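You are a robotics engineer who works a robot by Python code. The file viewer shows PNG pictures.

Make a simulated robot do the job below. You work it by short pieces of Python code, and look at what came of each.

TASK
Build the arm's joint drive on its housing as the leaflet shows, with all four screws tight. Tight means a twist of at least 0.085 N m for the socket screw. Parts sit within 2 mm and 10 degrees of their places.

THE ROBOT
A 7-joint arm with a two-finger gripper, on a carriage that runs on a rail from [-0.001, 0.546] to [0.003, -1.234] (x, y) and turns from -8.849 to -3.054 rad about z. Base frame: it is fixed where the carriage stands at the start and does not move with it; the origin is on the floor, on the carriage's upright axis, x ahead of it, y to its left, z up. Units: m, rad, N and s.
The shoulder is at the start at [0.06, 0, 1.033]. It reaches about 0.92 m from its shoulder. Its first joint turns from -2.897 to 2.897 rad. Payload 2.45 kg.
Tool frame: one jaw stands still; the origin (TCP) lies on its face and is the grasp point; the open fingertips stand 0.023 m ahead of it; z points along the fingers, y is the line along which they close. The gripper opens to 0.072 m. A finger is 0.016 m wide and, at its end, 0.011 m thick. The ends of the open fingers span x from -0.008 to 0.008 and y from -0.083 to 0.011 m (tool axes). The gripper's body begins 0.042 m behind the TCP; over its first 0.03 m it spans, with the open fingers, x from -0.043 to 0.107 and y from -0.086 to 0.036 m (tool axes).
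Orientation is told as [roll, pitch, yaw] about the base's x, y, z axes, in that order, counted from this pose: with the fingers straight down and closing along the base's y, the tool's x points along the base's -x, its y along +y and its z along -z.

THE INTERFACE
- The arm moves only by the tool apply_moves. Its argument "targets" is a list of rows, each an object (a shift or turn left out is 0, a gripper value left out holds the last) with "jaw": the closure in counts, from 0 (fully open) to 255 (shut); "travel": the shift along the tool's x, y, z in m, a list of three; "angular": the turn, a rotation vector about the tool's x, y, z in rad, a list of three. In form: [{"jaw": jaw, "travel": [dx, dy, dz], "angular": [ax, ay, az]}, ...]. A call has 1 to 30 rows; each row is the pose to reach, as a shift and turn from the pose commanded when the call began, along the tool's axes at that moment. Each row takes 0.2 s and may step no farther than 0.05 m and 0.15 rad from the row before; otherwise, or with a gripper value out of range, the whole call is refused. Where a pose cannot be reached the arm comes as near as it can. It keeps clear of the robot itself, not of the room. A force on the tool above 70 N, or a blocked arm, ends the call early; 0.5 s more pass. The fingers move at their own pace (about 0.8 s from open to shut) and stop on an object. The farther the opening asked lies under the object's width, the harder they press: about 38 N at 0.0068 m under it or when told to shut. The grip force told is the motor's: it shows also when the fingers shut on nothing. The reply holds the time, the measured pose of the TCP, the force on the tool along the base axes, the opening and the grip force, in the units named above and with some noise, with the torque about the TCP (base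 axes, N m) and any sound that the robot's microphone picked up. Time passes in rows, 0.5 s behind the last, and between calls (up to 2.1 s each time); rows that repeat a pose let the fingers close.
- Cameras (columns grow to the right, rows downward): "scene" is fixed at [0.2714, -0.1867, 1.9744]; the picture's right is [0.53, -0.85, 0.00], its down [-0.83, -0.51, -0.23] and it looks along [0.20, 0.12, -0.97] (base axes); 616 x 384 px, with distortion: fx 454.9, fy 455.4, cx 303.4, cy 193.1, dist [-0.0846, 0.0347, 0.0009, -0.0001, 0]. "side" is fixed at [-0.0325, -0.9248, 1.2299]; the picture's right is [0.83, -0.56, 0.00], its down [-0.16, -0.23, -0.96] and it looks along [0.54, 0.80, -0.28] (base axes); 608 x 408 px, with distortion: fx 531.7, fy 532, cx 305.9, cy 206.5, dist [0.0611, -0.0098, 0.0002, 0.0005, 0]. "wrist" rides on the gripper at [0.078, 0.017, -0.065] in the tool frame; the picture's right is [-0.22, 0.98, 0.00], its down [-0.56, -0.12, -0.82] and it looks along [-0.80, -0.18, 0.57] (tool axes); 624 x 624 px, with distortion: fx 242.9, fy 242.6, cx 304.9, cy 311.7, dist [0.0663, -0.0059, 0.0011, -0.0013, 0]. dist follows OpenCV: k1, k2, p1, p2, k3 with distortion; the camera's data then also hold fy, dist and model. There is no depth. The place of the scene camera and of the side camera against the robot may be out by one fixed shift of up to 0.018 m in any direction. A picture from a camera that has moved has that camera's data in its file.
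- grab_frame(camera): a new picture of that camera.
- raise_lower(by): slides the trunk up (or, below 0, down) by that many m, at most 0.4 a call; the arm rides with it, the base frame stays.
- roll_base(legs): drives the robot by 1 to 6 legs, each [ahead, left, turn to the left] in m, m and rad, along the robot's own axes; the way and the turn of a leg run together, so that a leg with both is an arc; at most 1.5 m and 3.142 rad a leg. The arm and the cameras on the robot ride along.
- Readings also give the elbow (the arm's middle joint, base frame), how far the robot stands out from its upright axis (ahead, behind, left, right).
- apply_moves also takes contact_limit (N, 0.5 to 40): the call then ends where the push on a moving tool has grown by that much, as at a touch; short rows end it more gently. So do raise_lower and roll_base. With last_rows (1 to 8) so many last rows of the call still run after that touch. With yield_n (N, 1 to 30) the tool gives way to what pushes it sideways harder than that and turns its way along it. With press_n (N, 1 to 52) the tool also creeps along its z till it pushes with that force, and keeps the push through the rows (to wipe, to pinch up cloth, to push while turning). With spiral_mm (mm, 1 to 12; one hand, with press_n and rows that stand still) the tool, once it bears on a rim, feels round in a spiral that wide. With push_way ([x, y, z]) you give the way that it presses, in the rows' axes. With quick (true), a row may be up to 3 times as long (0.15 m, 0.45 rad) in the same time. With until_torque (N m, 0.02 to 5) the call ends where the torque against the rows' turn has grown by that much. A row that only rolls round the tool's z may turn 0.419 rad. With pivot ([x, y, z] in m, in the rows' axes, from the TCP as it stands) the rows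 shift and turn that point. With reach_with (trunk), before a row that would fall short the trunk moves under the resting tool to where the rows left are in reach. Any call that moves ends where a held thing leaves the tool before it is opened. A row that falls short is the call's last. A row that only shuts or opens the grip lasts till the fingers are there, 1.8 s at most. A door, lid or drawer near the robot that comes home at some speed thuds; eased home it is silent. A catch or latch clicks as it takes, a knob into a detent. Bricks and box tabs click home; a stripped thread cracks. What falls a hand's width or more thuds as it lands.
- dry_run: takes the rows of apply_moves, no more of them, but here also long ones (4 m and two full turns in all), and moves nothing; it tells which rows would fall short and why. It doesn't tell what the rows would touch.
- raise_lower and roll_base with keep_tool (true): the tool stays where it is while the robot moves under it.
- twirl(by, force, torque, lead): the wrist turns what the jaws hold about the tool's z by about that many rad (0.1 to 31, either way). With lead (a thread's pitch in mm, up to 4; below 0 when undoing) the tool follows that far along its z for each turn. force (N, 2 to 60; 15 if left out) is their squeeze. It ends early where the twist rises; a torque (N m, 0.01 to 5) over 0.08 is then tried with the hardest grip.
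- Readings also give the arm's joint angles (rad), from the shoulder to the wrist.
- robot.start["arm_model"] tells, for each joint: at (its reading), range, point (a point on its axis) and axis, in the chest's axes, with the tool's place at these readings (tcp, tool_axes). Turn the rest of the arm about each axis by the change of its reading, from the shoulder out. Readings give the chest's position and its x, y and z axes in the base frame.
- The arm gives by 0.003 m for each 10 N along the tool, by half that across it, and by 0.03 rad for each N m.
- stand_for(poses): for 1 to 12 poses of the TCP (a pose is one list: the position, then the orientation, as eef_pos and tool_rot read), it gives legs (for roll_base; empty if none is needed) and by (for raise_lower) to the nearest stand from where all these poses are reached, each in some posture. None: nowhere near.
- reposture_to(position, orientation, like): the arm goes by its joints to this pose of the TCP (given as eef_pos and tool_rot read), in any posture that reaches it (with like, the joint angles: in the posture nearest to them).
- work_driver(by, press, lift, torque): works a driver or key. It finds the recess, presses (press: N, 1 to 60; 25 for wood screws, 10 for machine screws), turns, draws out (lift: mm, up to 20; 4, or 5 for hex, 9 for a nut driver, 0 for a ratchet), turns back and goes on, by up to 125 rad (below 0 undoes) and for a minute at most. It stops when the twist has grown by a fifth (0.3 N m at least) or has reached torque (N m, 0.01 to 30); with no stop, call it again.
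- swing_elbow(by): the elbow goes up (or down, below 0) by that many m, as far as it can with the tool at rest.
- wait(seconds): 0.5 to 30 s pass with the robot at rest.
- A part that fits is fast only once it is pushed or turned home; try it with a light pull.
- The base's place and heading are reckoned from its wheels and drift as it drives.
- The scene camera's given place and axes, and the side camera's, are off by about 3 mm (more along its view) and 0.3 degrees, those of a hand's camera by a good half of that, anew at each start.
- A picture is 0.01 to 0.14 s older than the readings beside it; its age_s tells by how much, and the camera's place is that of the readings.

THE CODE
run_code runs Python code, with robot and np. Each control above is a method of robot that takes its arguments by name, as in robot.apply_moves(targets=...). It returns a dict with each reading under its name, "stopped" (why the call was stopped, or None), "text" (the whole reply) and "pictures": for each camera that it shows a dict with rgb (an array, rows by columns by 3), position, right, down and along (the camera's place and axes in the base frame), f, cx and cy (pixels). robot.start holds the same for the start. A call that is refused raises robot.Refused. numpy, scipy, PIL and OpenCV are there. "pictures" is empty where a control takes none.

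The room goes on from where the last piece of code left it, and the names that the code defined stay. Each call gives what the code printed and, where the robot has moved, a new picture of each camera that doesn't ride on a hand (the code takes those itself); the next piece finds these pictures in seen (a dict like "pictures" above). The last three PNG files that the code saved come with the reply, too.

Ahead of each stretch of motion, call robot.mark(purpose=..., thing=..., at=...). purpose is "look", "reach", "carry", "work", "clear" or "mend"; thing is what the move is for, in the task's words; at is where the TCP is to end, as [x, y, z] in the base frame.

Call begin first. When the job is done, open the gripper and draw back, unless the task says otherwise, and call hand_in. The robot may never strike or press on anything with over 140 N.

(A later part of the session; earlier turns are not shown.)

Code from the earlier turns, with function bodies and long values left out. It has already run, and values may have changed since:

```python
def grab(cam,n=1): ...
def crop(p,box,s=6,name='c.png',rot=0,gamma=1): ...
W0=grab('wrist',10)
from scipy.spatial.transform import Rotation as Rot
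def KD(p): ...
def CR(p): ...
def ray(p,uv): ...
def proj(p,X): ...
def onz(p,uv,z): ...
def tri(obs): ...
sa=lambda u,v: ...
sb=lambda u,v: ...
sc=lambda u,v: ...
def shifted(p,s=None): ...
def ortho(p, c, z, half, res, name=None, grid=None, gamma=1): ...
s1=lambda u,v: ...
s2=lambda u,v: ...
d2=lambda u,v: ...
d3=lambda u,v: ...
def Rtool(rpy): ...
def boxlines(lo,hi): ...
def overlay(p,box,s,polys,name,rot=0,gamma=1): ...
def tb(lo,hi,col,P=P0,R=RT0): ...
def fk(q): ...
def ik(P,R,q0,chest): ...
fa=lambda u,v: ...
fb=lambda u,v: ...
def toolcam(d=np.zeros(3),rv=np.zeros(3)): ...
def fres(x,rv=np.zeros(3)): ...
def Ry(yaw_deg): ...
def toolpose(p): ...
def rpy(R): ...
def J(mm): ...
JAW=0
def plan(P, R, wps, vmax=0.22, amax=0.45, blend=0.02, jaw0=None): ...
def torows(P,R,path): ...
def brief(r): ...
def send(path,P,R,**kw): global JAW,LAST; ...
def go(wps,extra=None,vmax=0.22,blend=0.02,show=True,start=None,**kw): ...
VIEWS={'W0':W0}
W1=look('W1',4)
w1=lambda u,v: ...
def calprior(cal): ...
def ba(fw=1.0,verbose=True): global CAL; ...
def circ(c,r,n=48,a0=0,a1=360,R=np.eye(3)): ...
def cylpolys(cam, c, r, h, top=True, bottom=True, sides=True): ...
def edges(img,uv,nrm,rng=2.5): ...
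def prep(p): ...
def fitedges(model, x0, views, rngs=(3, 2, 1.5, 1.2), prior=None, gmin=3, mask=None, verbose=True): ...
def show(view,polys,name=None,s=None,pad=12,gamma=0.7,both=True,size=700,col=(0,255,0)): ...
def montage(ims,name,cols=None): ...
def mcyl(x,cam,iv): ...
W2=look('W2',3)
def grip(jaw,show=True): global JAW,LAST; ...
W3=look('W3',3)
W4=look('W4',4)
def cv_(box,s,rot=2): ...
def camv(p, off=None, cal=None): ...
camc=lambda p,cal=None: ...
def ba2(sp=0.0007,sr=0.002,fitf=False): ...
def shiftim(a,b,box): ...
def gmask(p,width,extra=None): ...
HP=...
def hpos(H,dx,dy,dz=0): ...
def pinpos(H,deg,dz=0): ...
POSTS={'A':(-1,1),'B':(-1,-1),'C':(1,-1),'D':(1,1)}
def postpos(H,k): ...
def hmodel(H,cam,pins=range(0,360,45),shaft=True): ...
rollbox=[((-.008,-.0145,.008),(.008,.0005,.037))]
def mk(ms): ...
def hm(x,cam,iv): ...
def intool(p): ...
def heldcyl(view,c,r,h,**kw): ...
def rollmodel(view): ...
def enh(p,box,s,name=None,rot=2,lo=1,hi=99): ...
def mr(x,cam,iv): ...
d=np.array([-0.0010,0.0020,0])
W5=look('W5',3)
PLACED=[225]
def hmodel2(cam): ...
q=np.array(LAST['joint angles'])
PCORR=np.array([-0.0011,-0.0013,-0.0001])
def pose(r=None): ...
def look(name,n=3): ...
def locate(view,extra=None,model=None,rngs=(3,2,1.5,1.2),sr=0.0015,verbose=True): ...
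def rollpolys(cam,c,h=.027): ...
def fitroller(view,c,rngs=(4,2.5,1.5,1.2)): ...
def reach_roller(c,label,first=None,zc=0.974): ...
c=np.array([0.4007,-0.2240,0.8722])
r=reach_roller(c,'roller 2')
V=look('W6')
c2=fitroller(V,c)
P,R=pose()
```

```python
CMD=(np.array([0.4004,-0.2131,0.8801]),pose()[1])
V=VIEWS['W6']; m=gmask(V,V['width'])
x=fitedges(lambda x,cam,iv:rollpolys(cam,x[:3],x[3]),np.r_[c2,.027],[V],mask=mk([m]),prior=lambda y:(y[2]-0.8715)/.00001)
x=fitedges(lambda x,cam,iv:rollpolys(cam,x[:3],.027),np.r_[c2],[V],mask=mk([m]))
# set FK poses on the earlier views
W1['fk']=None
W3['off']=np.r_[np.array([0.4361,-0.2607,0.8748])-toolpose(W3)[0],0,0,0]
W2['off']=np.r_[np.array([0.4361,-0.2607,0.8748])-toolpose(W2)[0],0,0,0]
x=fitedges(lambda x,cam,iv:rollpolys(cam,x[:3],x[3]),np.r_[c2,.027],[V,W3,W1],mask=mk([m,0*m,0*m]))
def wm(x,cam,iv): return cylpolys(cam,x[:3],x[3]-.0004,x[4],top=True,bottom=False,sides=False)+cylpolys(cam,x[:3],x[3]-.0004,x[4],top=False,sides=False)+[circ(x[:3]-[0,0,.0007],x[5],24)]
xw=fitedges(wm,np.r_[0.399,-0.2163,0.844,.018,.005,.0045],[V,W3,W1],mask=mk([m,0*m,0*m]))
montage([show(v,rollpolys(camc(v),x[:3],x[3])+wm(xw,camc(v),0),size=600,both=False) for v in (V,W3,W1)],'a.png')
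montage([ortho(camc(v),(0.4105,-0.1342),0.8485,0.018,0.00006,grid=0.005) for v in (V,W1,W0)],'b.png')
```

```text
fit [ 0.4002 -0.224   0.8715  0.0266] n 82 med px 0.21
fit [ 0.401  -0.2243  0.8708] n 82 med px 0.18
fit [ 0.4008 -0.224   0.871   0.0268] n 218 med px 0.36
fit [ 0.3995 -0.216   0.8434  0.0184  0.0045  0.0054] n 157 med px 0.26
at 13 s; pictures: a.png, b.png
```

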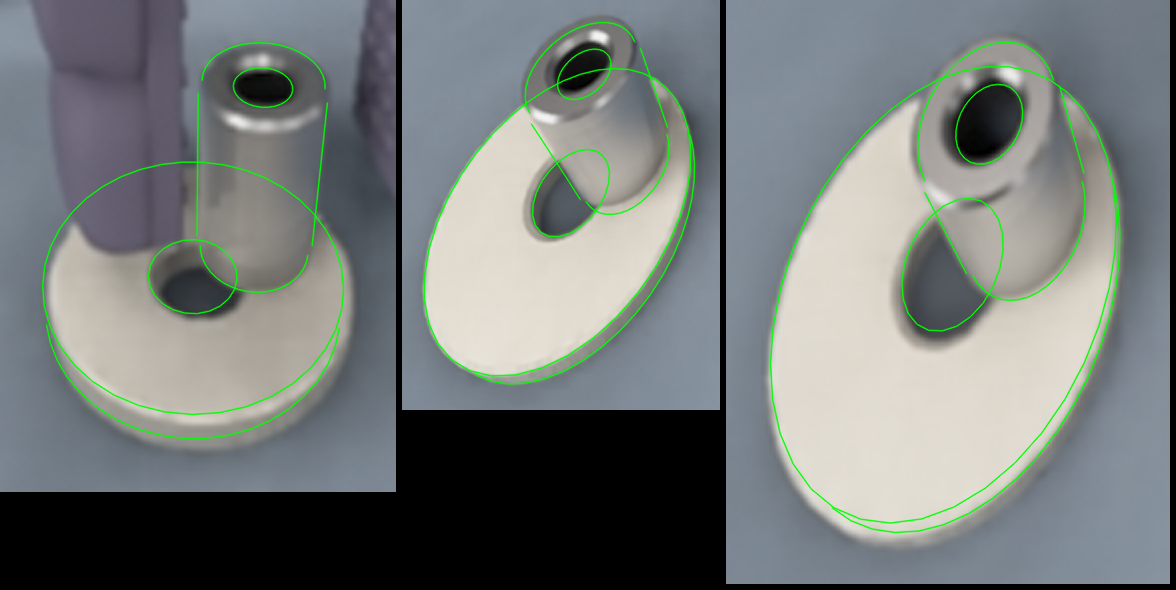

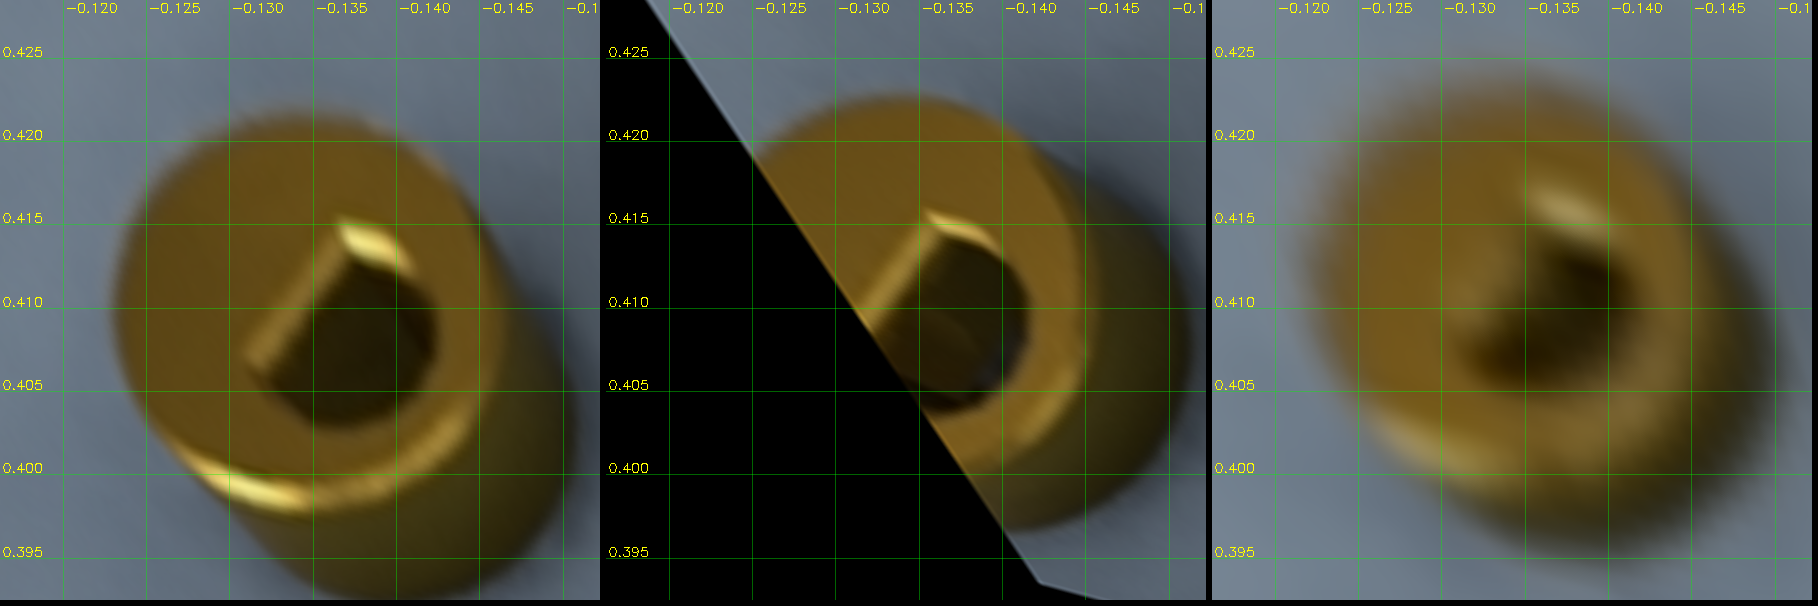

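```python
_plan=plan
def plan2(P,R,wps,vmax=0.22,blend=0.02):
    # like plan, but the jaw value switches at once at the start of its leg
    w2=[dict(w) for w in wps]; js=[JAW]
    for i,w in enumerate(w2): js.append(w.get('jaw',js[-1])); w['jaw']=(i+1)*1000
    path=_plan(P,R,w2,vmax=vmax,blend=blend,jaw0=0)
    return [(p,r,js[max(1,int(np.ceil(j/1000)))]) for p,r,j in path]
def go(wps,extra=None,vmax=0.22,blend=0.02,show=True,**kw):
    global CMD
    P,R=CMD
    if isinstance(wps,dict): wps=[wps]
    path=plan2(P,R,wps,vmax=vmax,blend=blend)
    for j in (extra or []): path.append((path[-1][0],path[-1][1],j))
    r=send(path,P,R,**kw); Pn,Rn=pose()
    CMD=(Pn,Rn) if (r['stopped'] or kw.get('press_n') or kw.get('yield_n')) else (path[-1][0],path[-1][1])
    if show: print(len(path),'rows',brief(r),'| at',Pn,rpy(Rn).round(2),'err mm',((Pn-path[-1][0])*1000).round(2))
    return r
def heldroller(view,zt):
    fm2=np.zeros((624,624),np.uint8); fm2[:,303:]=1
    def m(x,cam,iv):
        c=np.r_[x,zt]; h=.0269
        return heldcyl(view,c+[0,0,.0005],.007,h-.001,top=False,bottom=False)+heldcyl(view,c,.0066,h,top='far',sides=False)+heldcyl(view,c+[0,0,.0008],.0032,h,top=True,bottom=False,sides=False)
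    x=fitedges(m,[0,-.0078],[view],mask=mk([fm2])); return np.r_[x,zt],m(x,None,0)
def pick_carry(c,label,deg):
    global ZT
    P,R=pose(); d=np.array([c[0]-P[0],c[1]+0.0083-P[1],0])
    go({'p':CMD[0]+d,'v':.02},extra=[JAW,J(7)])
    P,R=pose(); ZT=P[2]-c[2]
    assert 0.011<LAST['width']<0.0145
    t=pinpos(HP,deg,.027)+[0,.0078,ZT]; hz=t[2]+.0265+.005
    robot.mark(purpose='carry',thing=label,at=t.round(4).tolist())
    C=CMD[0]
    go([{'p':[C[0],C[1],hz+.024],'R':Ry(0),'b':0.03},{'p':[t[0],t[1],hz+.024],'b':0.018},{'p':[t[0],t[1],hz],'v':0.08}],extra=[JAW])
def measure_hover(name,deg):
    V=look(name); P,R=locate(V,rollbox); c,pl=heldroller(V,ZT)
    bot=P+R@(c+[0,0,.027]); d=pinpos(HP,deg)-bot
    print('in hand',c,'to go',d)
    montage([show(V,pl+cylpolys(camc(V),pinpos(HP,deg,.0255),.003,.0255,top=False),size=600),show(V,hmodel2(camc(V)),both=False,size=1100)],'a.png')
    return d
pick_carry(np.array([0.4007,-0.2241,0.871]),'roller 2',180)
d=measure_hover('W7',180)
```

```text
3 rows t=14.2 F=[0.2, 0.6, 0.1] T=[0.0, 0.03, 0.0] w=0.0126 gf=26.7 stop=None | at [ 0.4007 -0.2155  0.8807] [0.27 0.1  0.11] err mm [0.35 0.12 0.6 ]
10 rows t=16.5 F=[-0.8, -0.2, 0.7] T=[0.02, -0.03, -0.01] w=0.0126 gf=26.8 stop=None | at [ 0.4974 -0.1872  0.968 ] [ 0.23 -0.    0.12] err mm [ 1.25 -0.25  0.78]
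fit [-0.0008 -0.0003  0.0002  0.0023  0.0004 -0.0006] n 418 med px 0.13
fit [-0.0001 -0.0076] n 80 med px 0.19
in hand [-0.0001 -0.0076  0.0097] to go [-0.0006  0.0001 -0.0324]
at 17 s; pictures: scene, side, a.png
```

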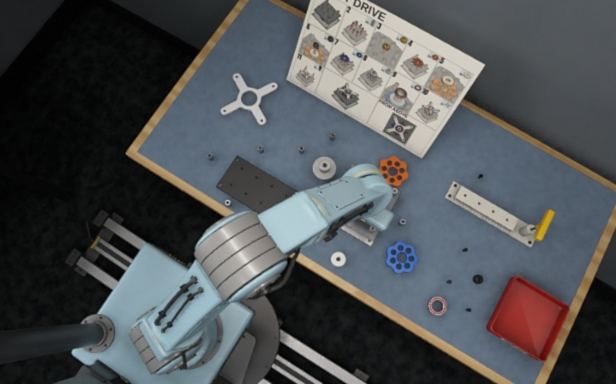

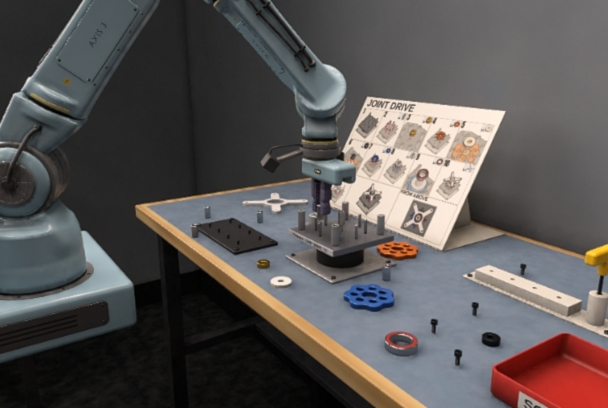

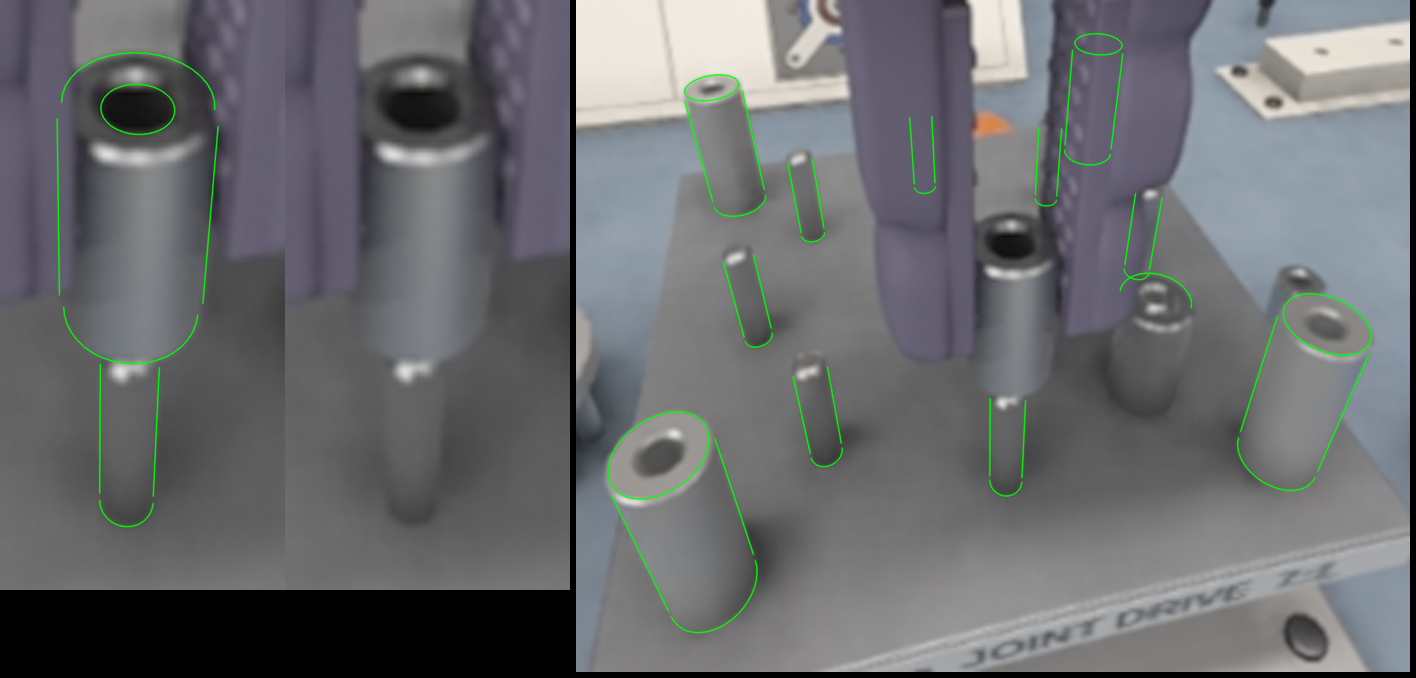

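```python
def insert(d,deg):
    C=CMD[0]; l=np.array([d[0],d[1],0])
    r=go([{'p':C+l+[0,0,-0.002],'v':0.015,'b':0.0005},{'p':C+l+[0,0,d[2]+0.0002],'v':0.025}],contact_limit=8)
    P,R=pose(); left=P[2]-ZT-.027-HP['z']; print('roller foot above plate mm',round(left*1000,1))
    if left<0.0012: PLACED.append(deg)
    return left<0.0012
def reach_roller(c,label,zc=0.974):
    P=CMD[0]; c=np.array(c); g=c+[0,0.0078+0.0015,0.0098]; h=g+[0,0,.023]
    robot.mark(purpose='clear',thing='placed roller',at=(P+[0,.0012,zc-P[2]]).round(4).tolist())
    grip(J(23),show=False)
    robot.mark(purpose='reach',thing=label,at=g.round(4).tolist())
    return go([{'p':P+[0,.0012,.003],'v':.04,'b':.001},{'p':[P[0],P[1]+.0012,zc+.006],'R':Ry(0),'b':.012},{'p':[g[0],g[1],zc+.006],'b':.04},{'p':h}],extra=[JAW])
def measure_roller(name,c):
    V=look(name); c2=fitroller(V,c); P,R=pose(); print(c2,'in tool',R.T@(c2-P))
    montage([show(V,rollpolys(camc(V),c2),size=500),crop(V,(0,0,624,400),2,None,rot=2,gamma=.8)],'a.png')
    return c2
if insert(d,180):
    c=np.array([0.5582,-0.3044,0.8657]); reach_roller(c,'roller 3'); c2=measure_roller('W8',c)
```

```text
7 rows t=18.3 F=[1.2, -2.3, 0.8] T=[-0.1, -0.05, 0.02] w=0.0126 gf=26.8 stop=None | at [ 0.4959 -0.1873  0.9358] [ 0.05 -0.13 -0.  ] err mm [ 0.31 -0.37  0.78]
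roller foot above plate mm 0.1
10 rows t=21.2 F=[1.3, -1.3, 0.3] T=[0.02, 0.02, 0.05] w=0.0224 gf=0.1 stop=None | at [ 0.5581 -0.2964  0.8995] [0.14 0.1  0.12] err mm [-0.14 -1.31  1.05]
fit [ 0.5585 -0.3053] n 77 med px 0.19
[ 0.5585 -0.3053  0.8657] in tool [-0.0005 -0.009   0.0338]
at 21 s; pictures: scene, side, a.png
```

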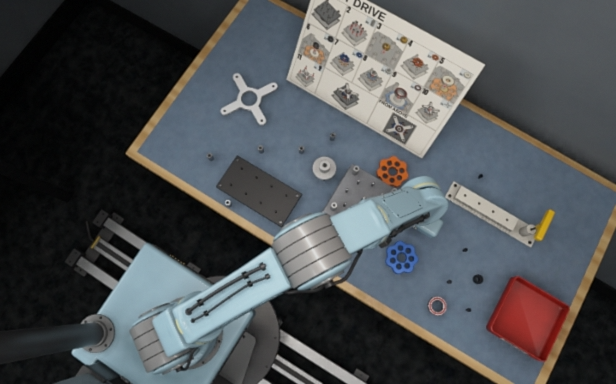

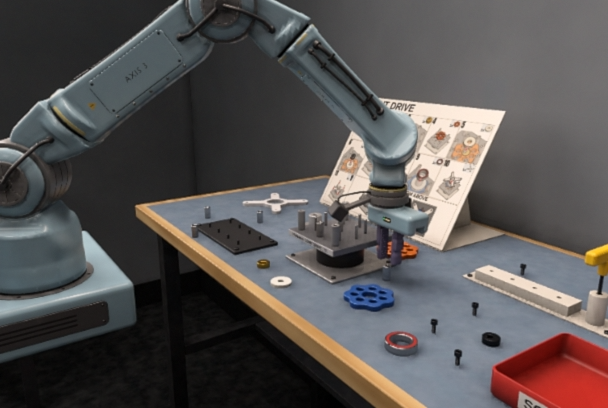

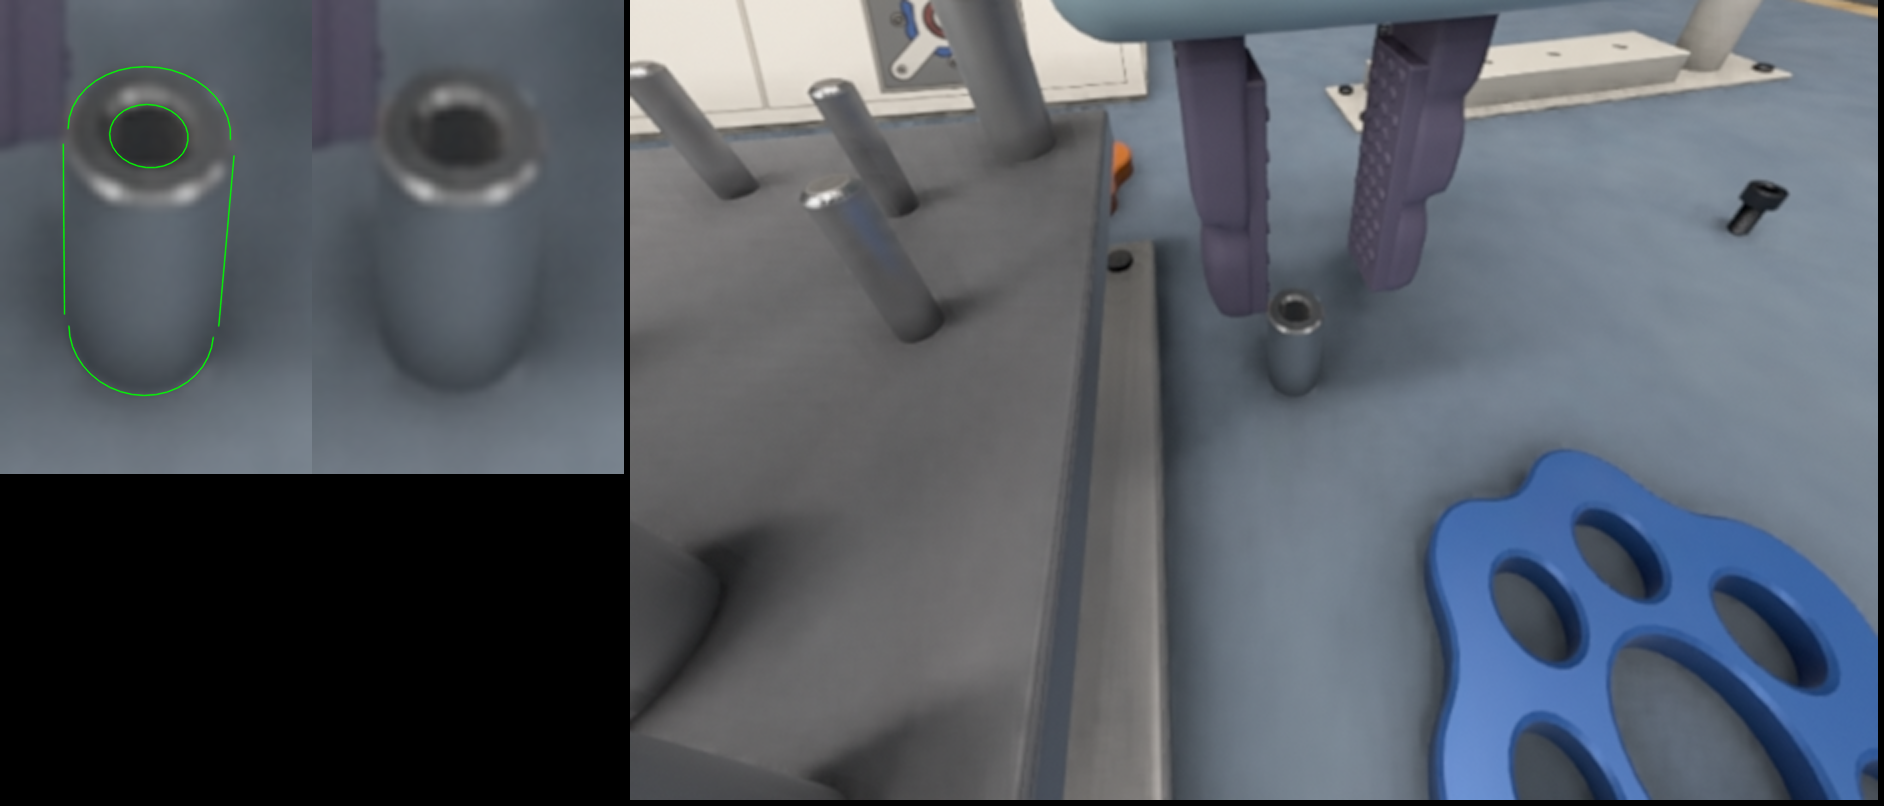

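```python
def pick_carry(c,label,deg,name=None,guard=False):
    global ZT
    P,R=pose(); d=np.array([c[0]-P[0],c[1]+0.0084-P[1],c[2]+0.0098-P[2]]); C=CMD[0]
    r=go([{'p':C+d+[0,.0007,.011],'v':.05,'b':.002},{'p':C+d,'v':.04}],extra=[JAW,J(7)],**({'contact_limit':6} if guard else {}))
    assert not r['stopped'] and 0.011<LAST['width']<0.0145
    P,R=pose(); ZT=P[2]-c[2]
    if name: look(name)
    t=pinpos(HP,deg,.027)+[0,.0078,ZT]; hz=t[2]+.0265+.004
    robot.mark(purpose='carry',thing=label,at=t.round(4).tolist())
    C=CMD[0]
    go([{'p':[C[0],C[1],hz+.026],'R':Ry(0),'b':0.02},{'p':[t[0],t[1],hz+.026],'b':0.015},{'p':[t[0],t[1],hz],'v':0.08}],extra=[JAW])
pick_carry(c2,'roller 3',270,'W9',guard=True)
d=measure_hover('W10',270)
```

```text
6 rows t=23.5 F=[0.1, 0.0, -0.2] T=[0.0, -0.01, 0.01] w=0.0119 gf=26.8 stop=None | at [ 0.5576 -0.297   0.8746] [0.1  0.11 0.12] err mm [-1.   -1.45  0.17]
10 rows t=25.6 F=[0.4, 0.0, -0.9] T=[0.03, 0.01, -0.01] w=0.0119 gf=26.7 stop=None | at [ 0.542  -0.2335  0.9654] [ 0.29  0.11 -0.08] err mm [-0.4  -0.77 -0.05]
fit [-0.      0.0001  0.0007  0.0012  0.002   0.003 ] n 436 med px 0.17
fit [-0.0004 -0.0074] n 81 med px 0.18
in hand [-0.0004 -0.0074  0.0089] to go [ 0.0001  0.0001 -0.0311]
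at 26 s; pictures: scene, side, a.png
```

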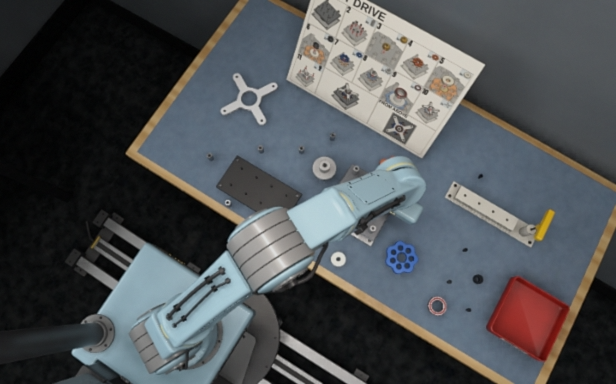

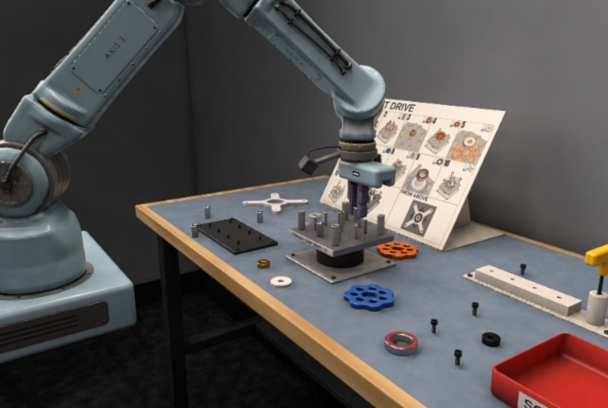

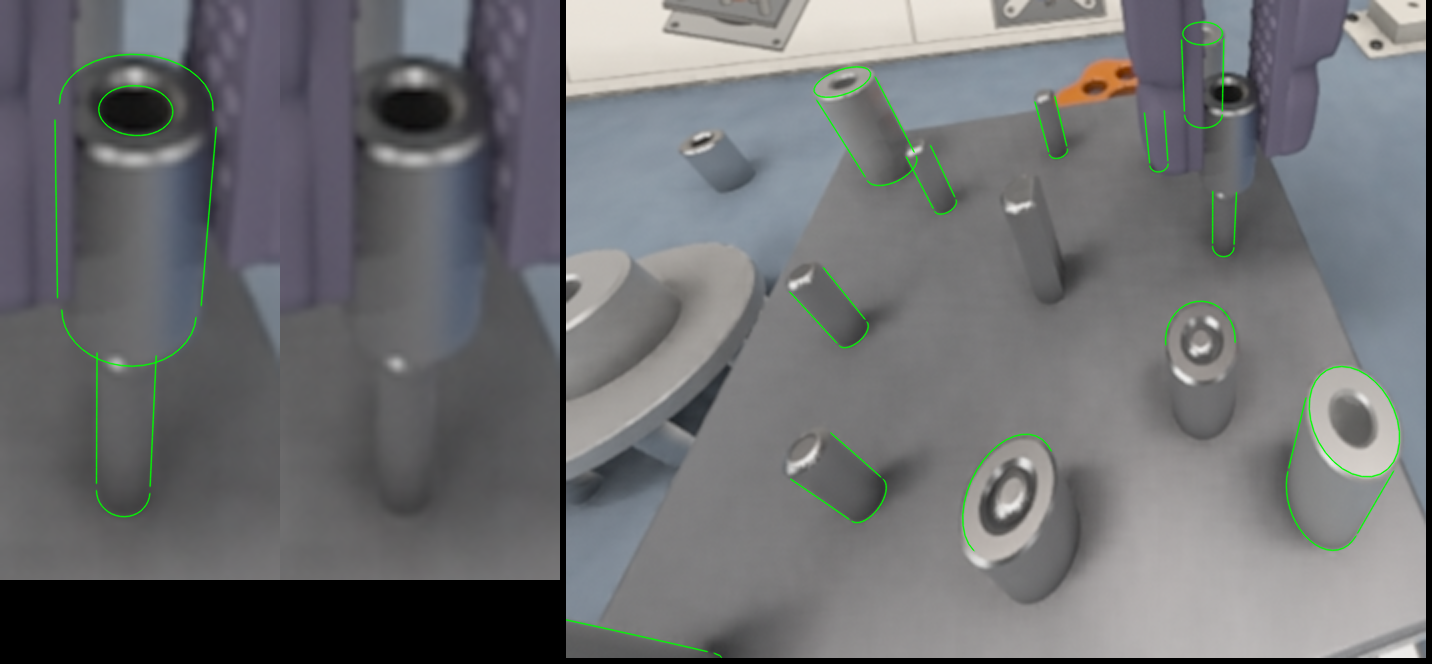

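```python
if insert(d,270):
    look('W11')
    c=np.array([0.6615,-0.0415,0.8657]); reach_roller(c,'roller 4'); c2=measure_roller('W12',c)
    crop(VIEWS['W12'],(0,280,624,624),3,'b.png',rot=2);
```

```text
7 rows t=27.4 F=[0.2, -0.7, -0.3] T=[-0.02, 0.02, 0.01] w=0.0119 gf=27.1 stop=None | at [ 0.5414 -0.2335  0.9349] [ 0.22  0.1  -0.04] err mm [-1.09 -0.83  0.31]
roller foot above plate mm -0.1
13 rows t=30.7 F=[0.8, 0.1, -0.6] T=[0.01, -0.02, -0.01] w=0.0221 gf=0.0 stop=None | at [ 0.6621 -0.0316  0.898 ] [0.22 0.09 0.04] err mm [ 0.63  0.61 -0.49]
fit [ 0.6627 -0.0419] n 87 med px 0.16
[ 0.6627 -0.0419  0.8657] in tool [-0.0006 -0.0104  0.0323]
at 31 s; pictures: scene, side, a.png, b.png
```

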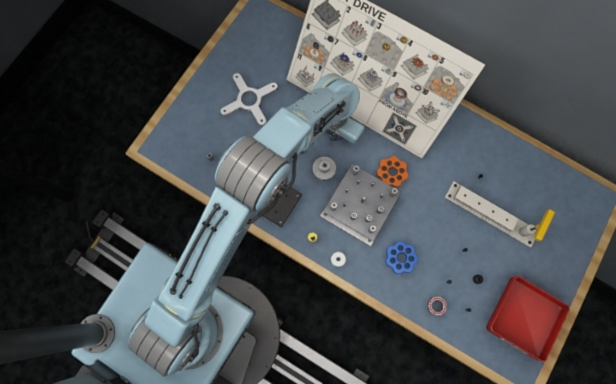

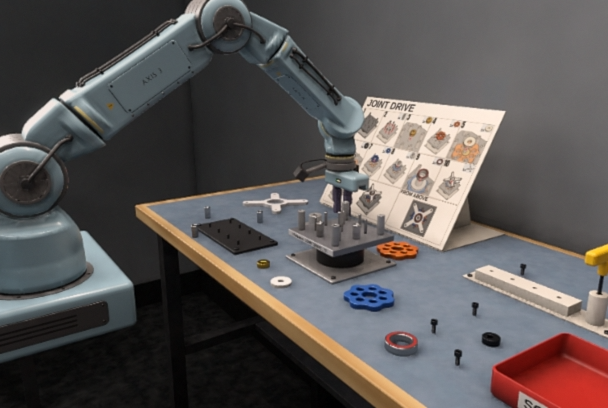

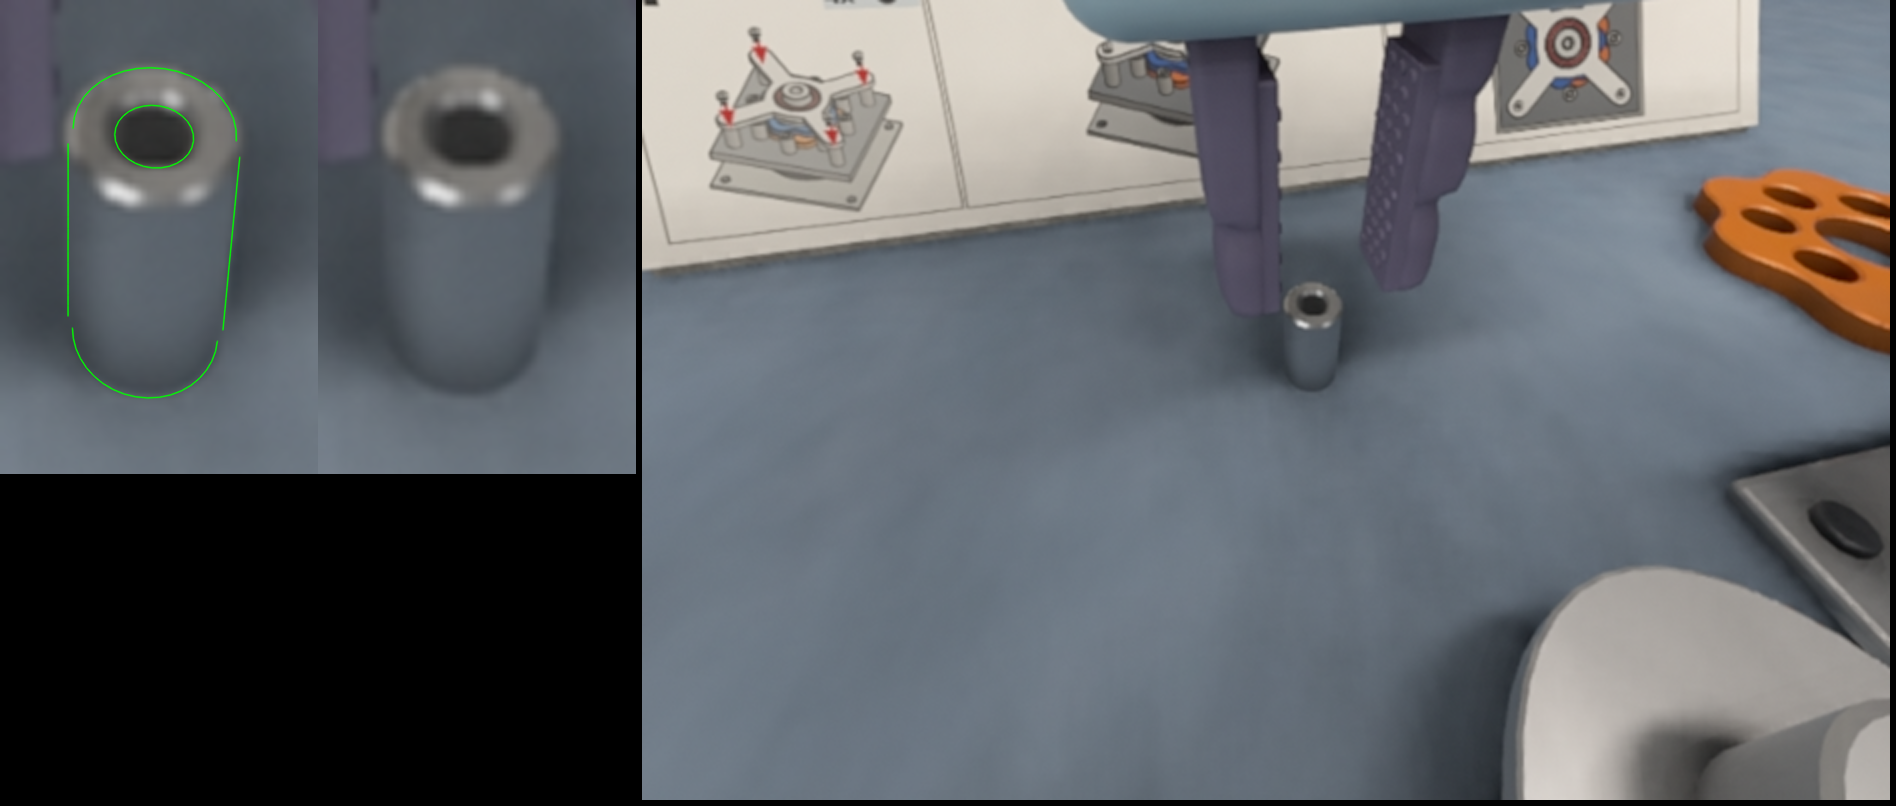

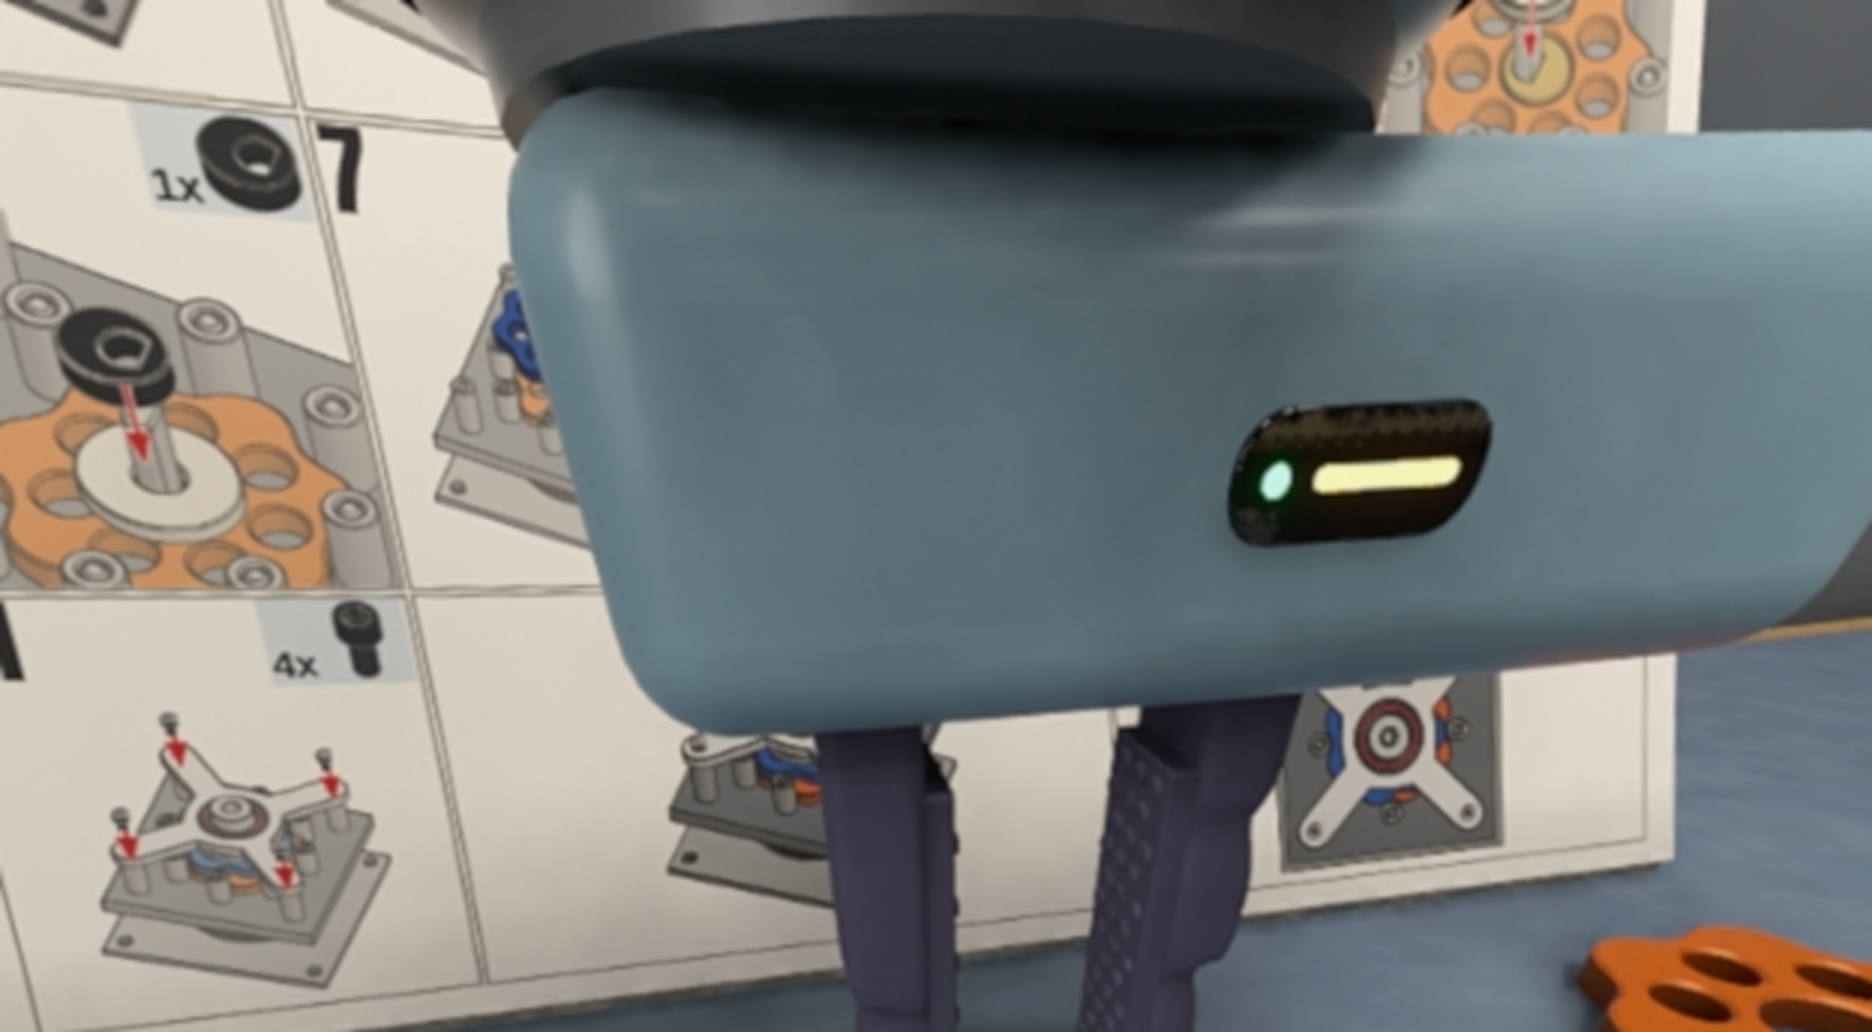

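```python
pick_carry(c2,'roller 4',315,'W13')
d=measure_hover('W14',315)
```

```text
5 rows t=32.9 F=[-0.1, 0.0, 0.0] T=[0.0, 0.01, 0.02] w=0.0125 gf=27.5 stop=None | at [ 0.6619 -0.0331  0.8747] [ 0.29  0.27 -0.04] err mm [-0.19  1.   -1.3 ]
13 rows t=35.6 F=[0.4, -0.1, -0.5] T=[0.02, -0.02, -0.05] w=0.0125 gf=27.0 stop=None | at [ 0.5733 -0.2191  0.9649] [0.21 0.19 0.12] err mm [-1.52  0.02 -0.57]
fit [0.0003 0.0004 0.0009 0.     0.0077 0.0003] n 291 med px 0.16
fit [ 0.0005 -0.0073] n 82 med px 0.19
in hand [ 0.0005 -0.0073  0.009 ] to go [ 0.0021 -0.001  -0.0308]
at 36 s; pictures: scene, side, a.png
```

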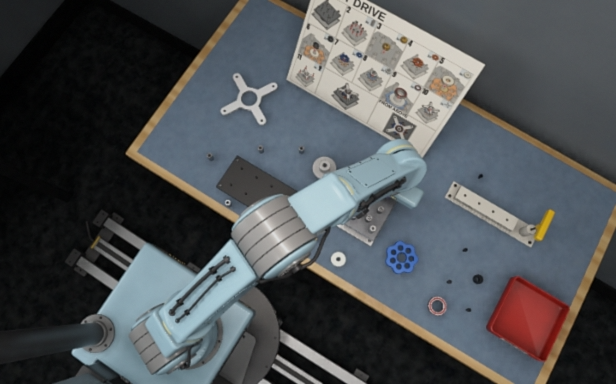

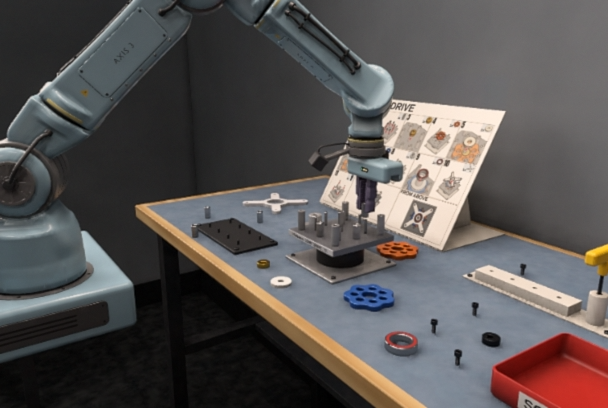

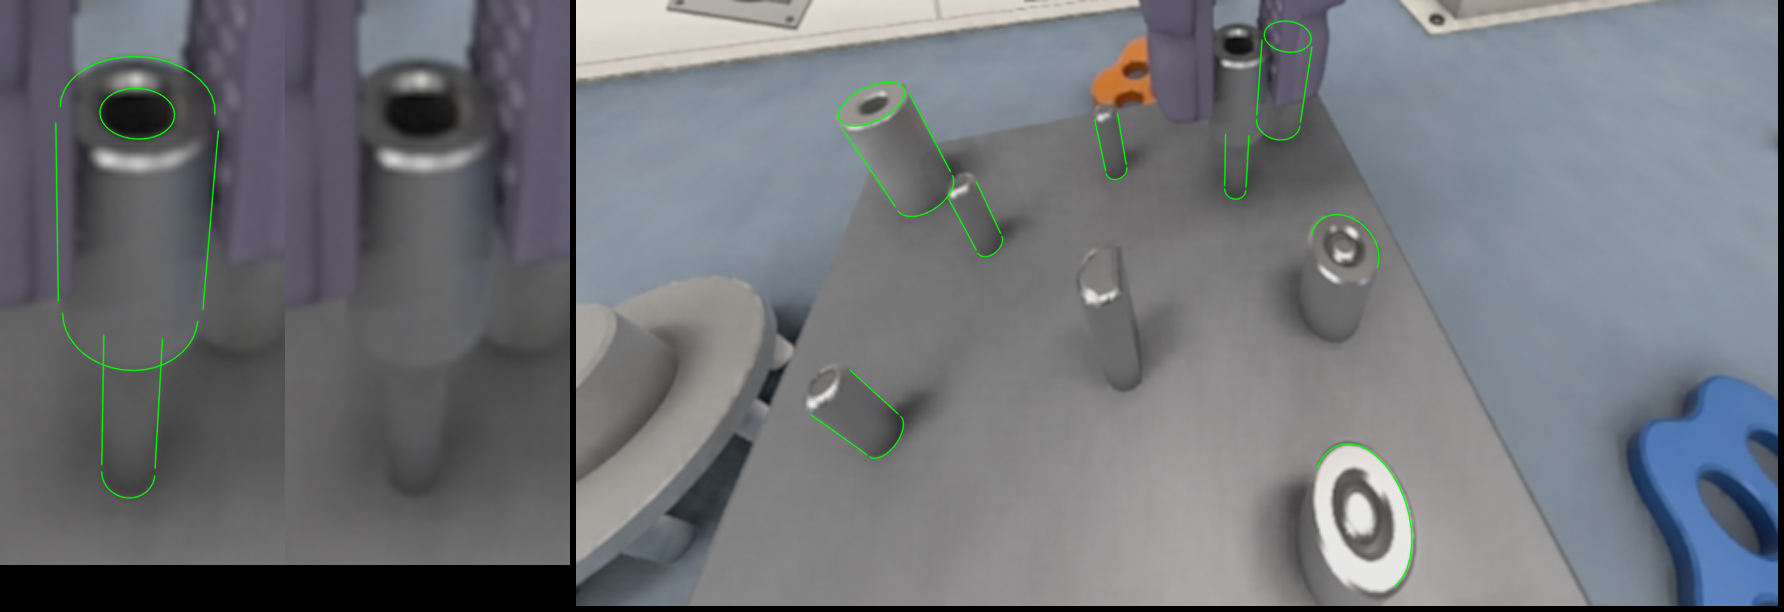

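```python
def hmodel3(cam):
    H=HP; out=[]
    for k in POSTS:
        c=postpos(H,k); out+=cylpolys(cam,c-[0,0,.0005],H['rpost'],H['hpost']-.0005,top=False)+[circ(c,H['rpost']-0.0005,32)]
    for d in range(0,360,45):
        if d not in PLACED: out+=cylpolys(cam,pinpos(H,d,H['hp']-.001),H['rp'],H['hp']-.001,top=False)
    return out
V=VIEWS['W14']
for sr in (0.0015,0.0002):
    P,R=locate(V,rollbox,model=hmodel3,sr=sr); c,pl=heldroller(V,ZT); print(pinpos(HP,315)-(P+R@(c+[0,0,.027])))
# placed roller tops: measure their height and rim radius
def rt(x,cam,iv): return [circ(pinpos(HP,dd,x[0]),x[1],40) for dd in (225,270)]
x=fitedges(rt,[.0265,.0065],[V],mask=mk([gmask(V,.0125,rollbox)]))
show(V,hmodel3(camc(V))+rt(x,0,0),'a.png',both=False,size=1700);
```

```text
fit [-0.0002  0.0002  0.0008  0.0023  0.0008 -0.0002] n 253 med px 0.15
fit [ 0.0005 -0.0073] n 82 med px 0.19
[ 0.0024 -0.0009 -0.0307]
fit [-0.0002  0.0004  0.0009  0.0001  0.     -0.0001] n 253 med px 0.16
fit [ 0.0005 -0.0073] n 82 med px 0.19
[ 0.0024 -0.001  -0.0309]
fit [0.0267 0.0063] n 62 med px 0.31
at 36 s; pictures: a.png
```

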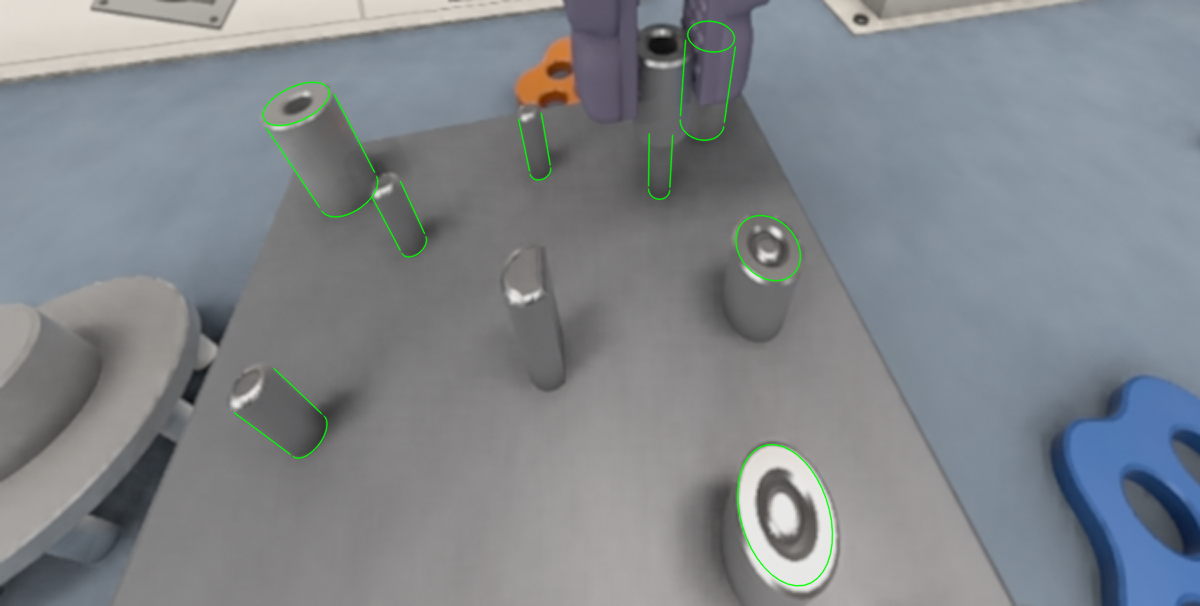

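```python
def hmodel2(cam):
    return hmodel3(cam)+[circ(pinpos(HP,dd,.0267),.0063,32) for dd in PLACED]
def measure_hover(name,deg):
    V=look(name); P,R=locate(V,rollbox,sr=0.0005); c,pl=heldroller(V,ZT)
    bot=P+R@(c+[0,0,.027]); d=pinpos(HP,deg)-bot
    print('in hand',c,'to go',d)
    montage([show(V,pl+cylpolys(camc(V),pinpos(HP,deg,.0255),.003,.0255,top=False),size=600),show(V,hmodel2(camc(V)),both=False,size=1100)],'a.png')
    return d
if insert(np.array([0.0023,-0.001,-0.0308]),315):
    look('W15')
    c=np.array([0.5882,0.0072,0.8657]); reach_roller(c,'roller 5'); c2=measure_roller('W16',c)
    crop(VIEWS['W16'],(0,280,624,624),3,'b.png',rot=2);
```

```text
7 rows t=36.9 F=[-2.6, 0.7, 1.1] T=[0.07, 0.13, 0.0] w=0.0125 gf=26.8 stop=stopped in row 4: the force on the tool changed by as much as was asked; the commanded pose now lies on the row's line, as far along as the tool got | at [ 0.5763 -0.2206  0.9606] [0.2  0.33 0.02] err mm [-0.79 -0.41 25.73]
roller foot above plate mm 25.6
at 37 s; pictures: scene, side
```

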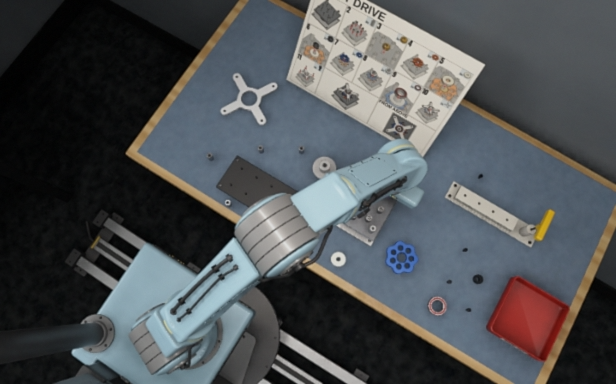

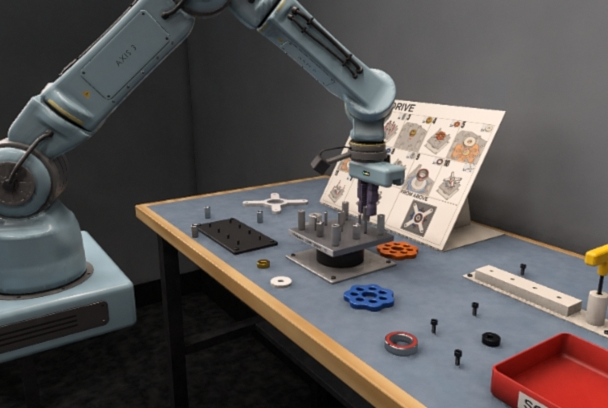

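```python
CMD=(np.array([0.5763+.00079,-0.2206+.00041,0.9606]),Ry(0))
d=measure_hover('W14b',315)
```

```text
fit [-0.0001  0.0008 -0.0001  0.0018  0.0045 -0.0001] n 301 med px 0.16
fit [ 0.0005 -0.0074] n 79 med px 0.36
in hand [ 0.0005 -0.0074  0.009 ] to go [-0.0006  0.0001 -0.0255]
at 37 s; pictures: a.png
```

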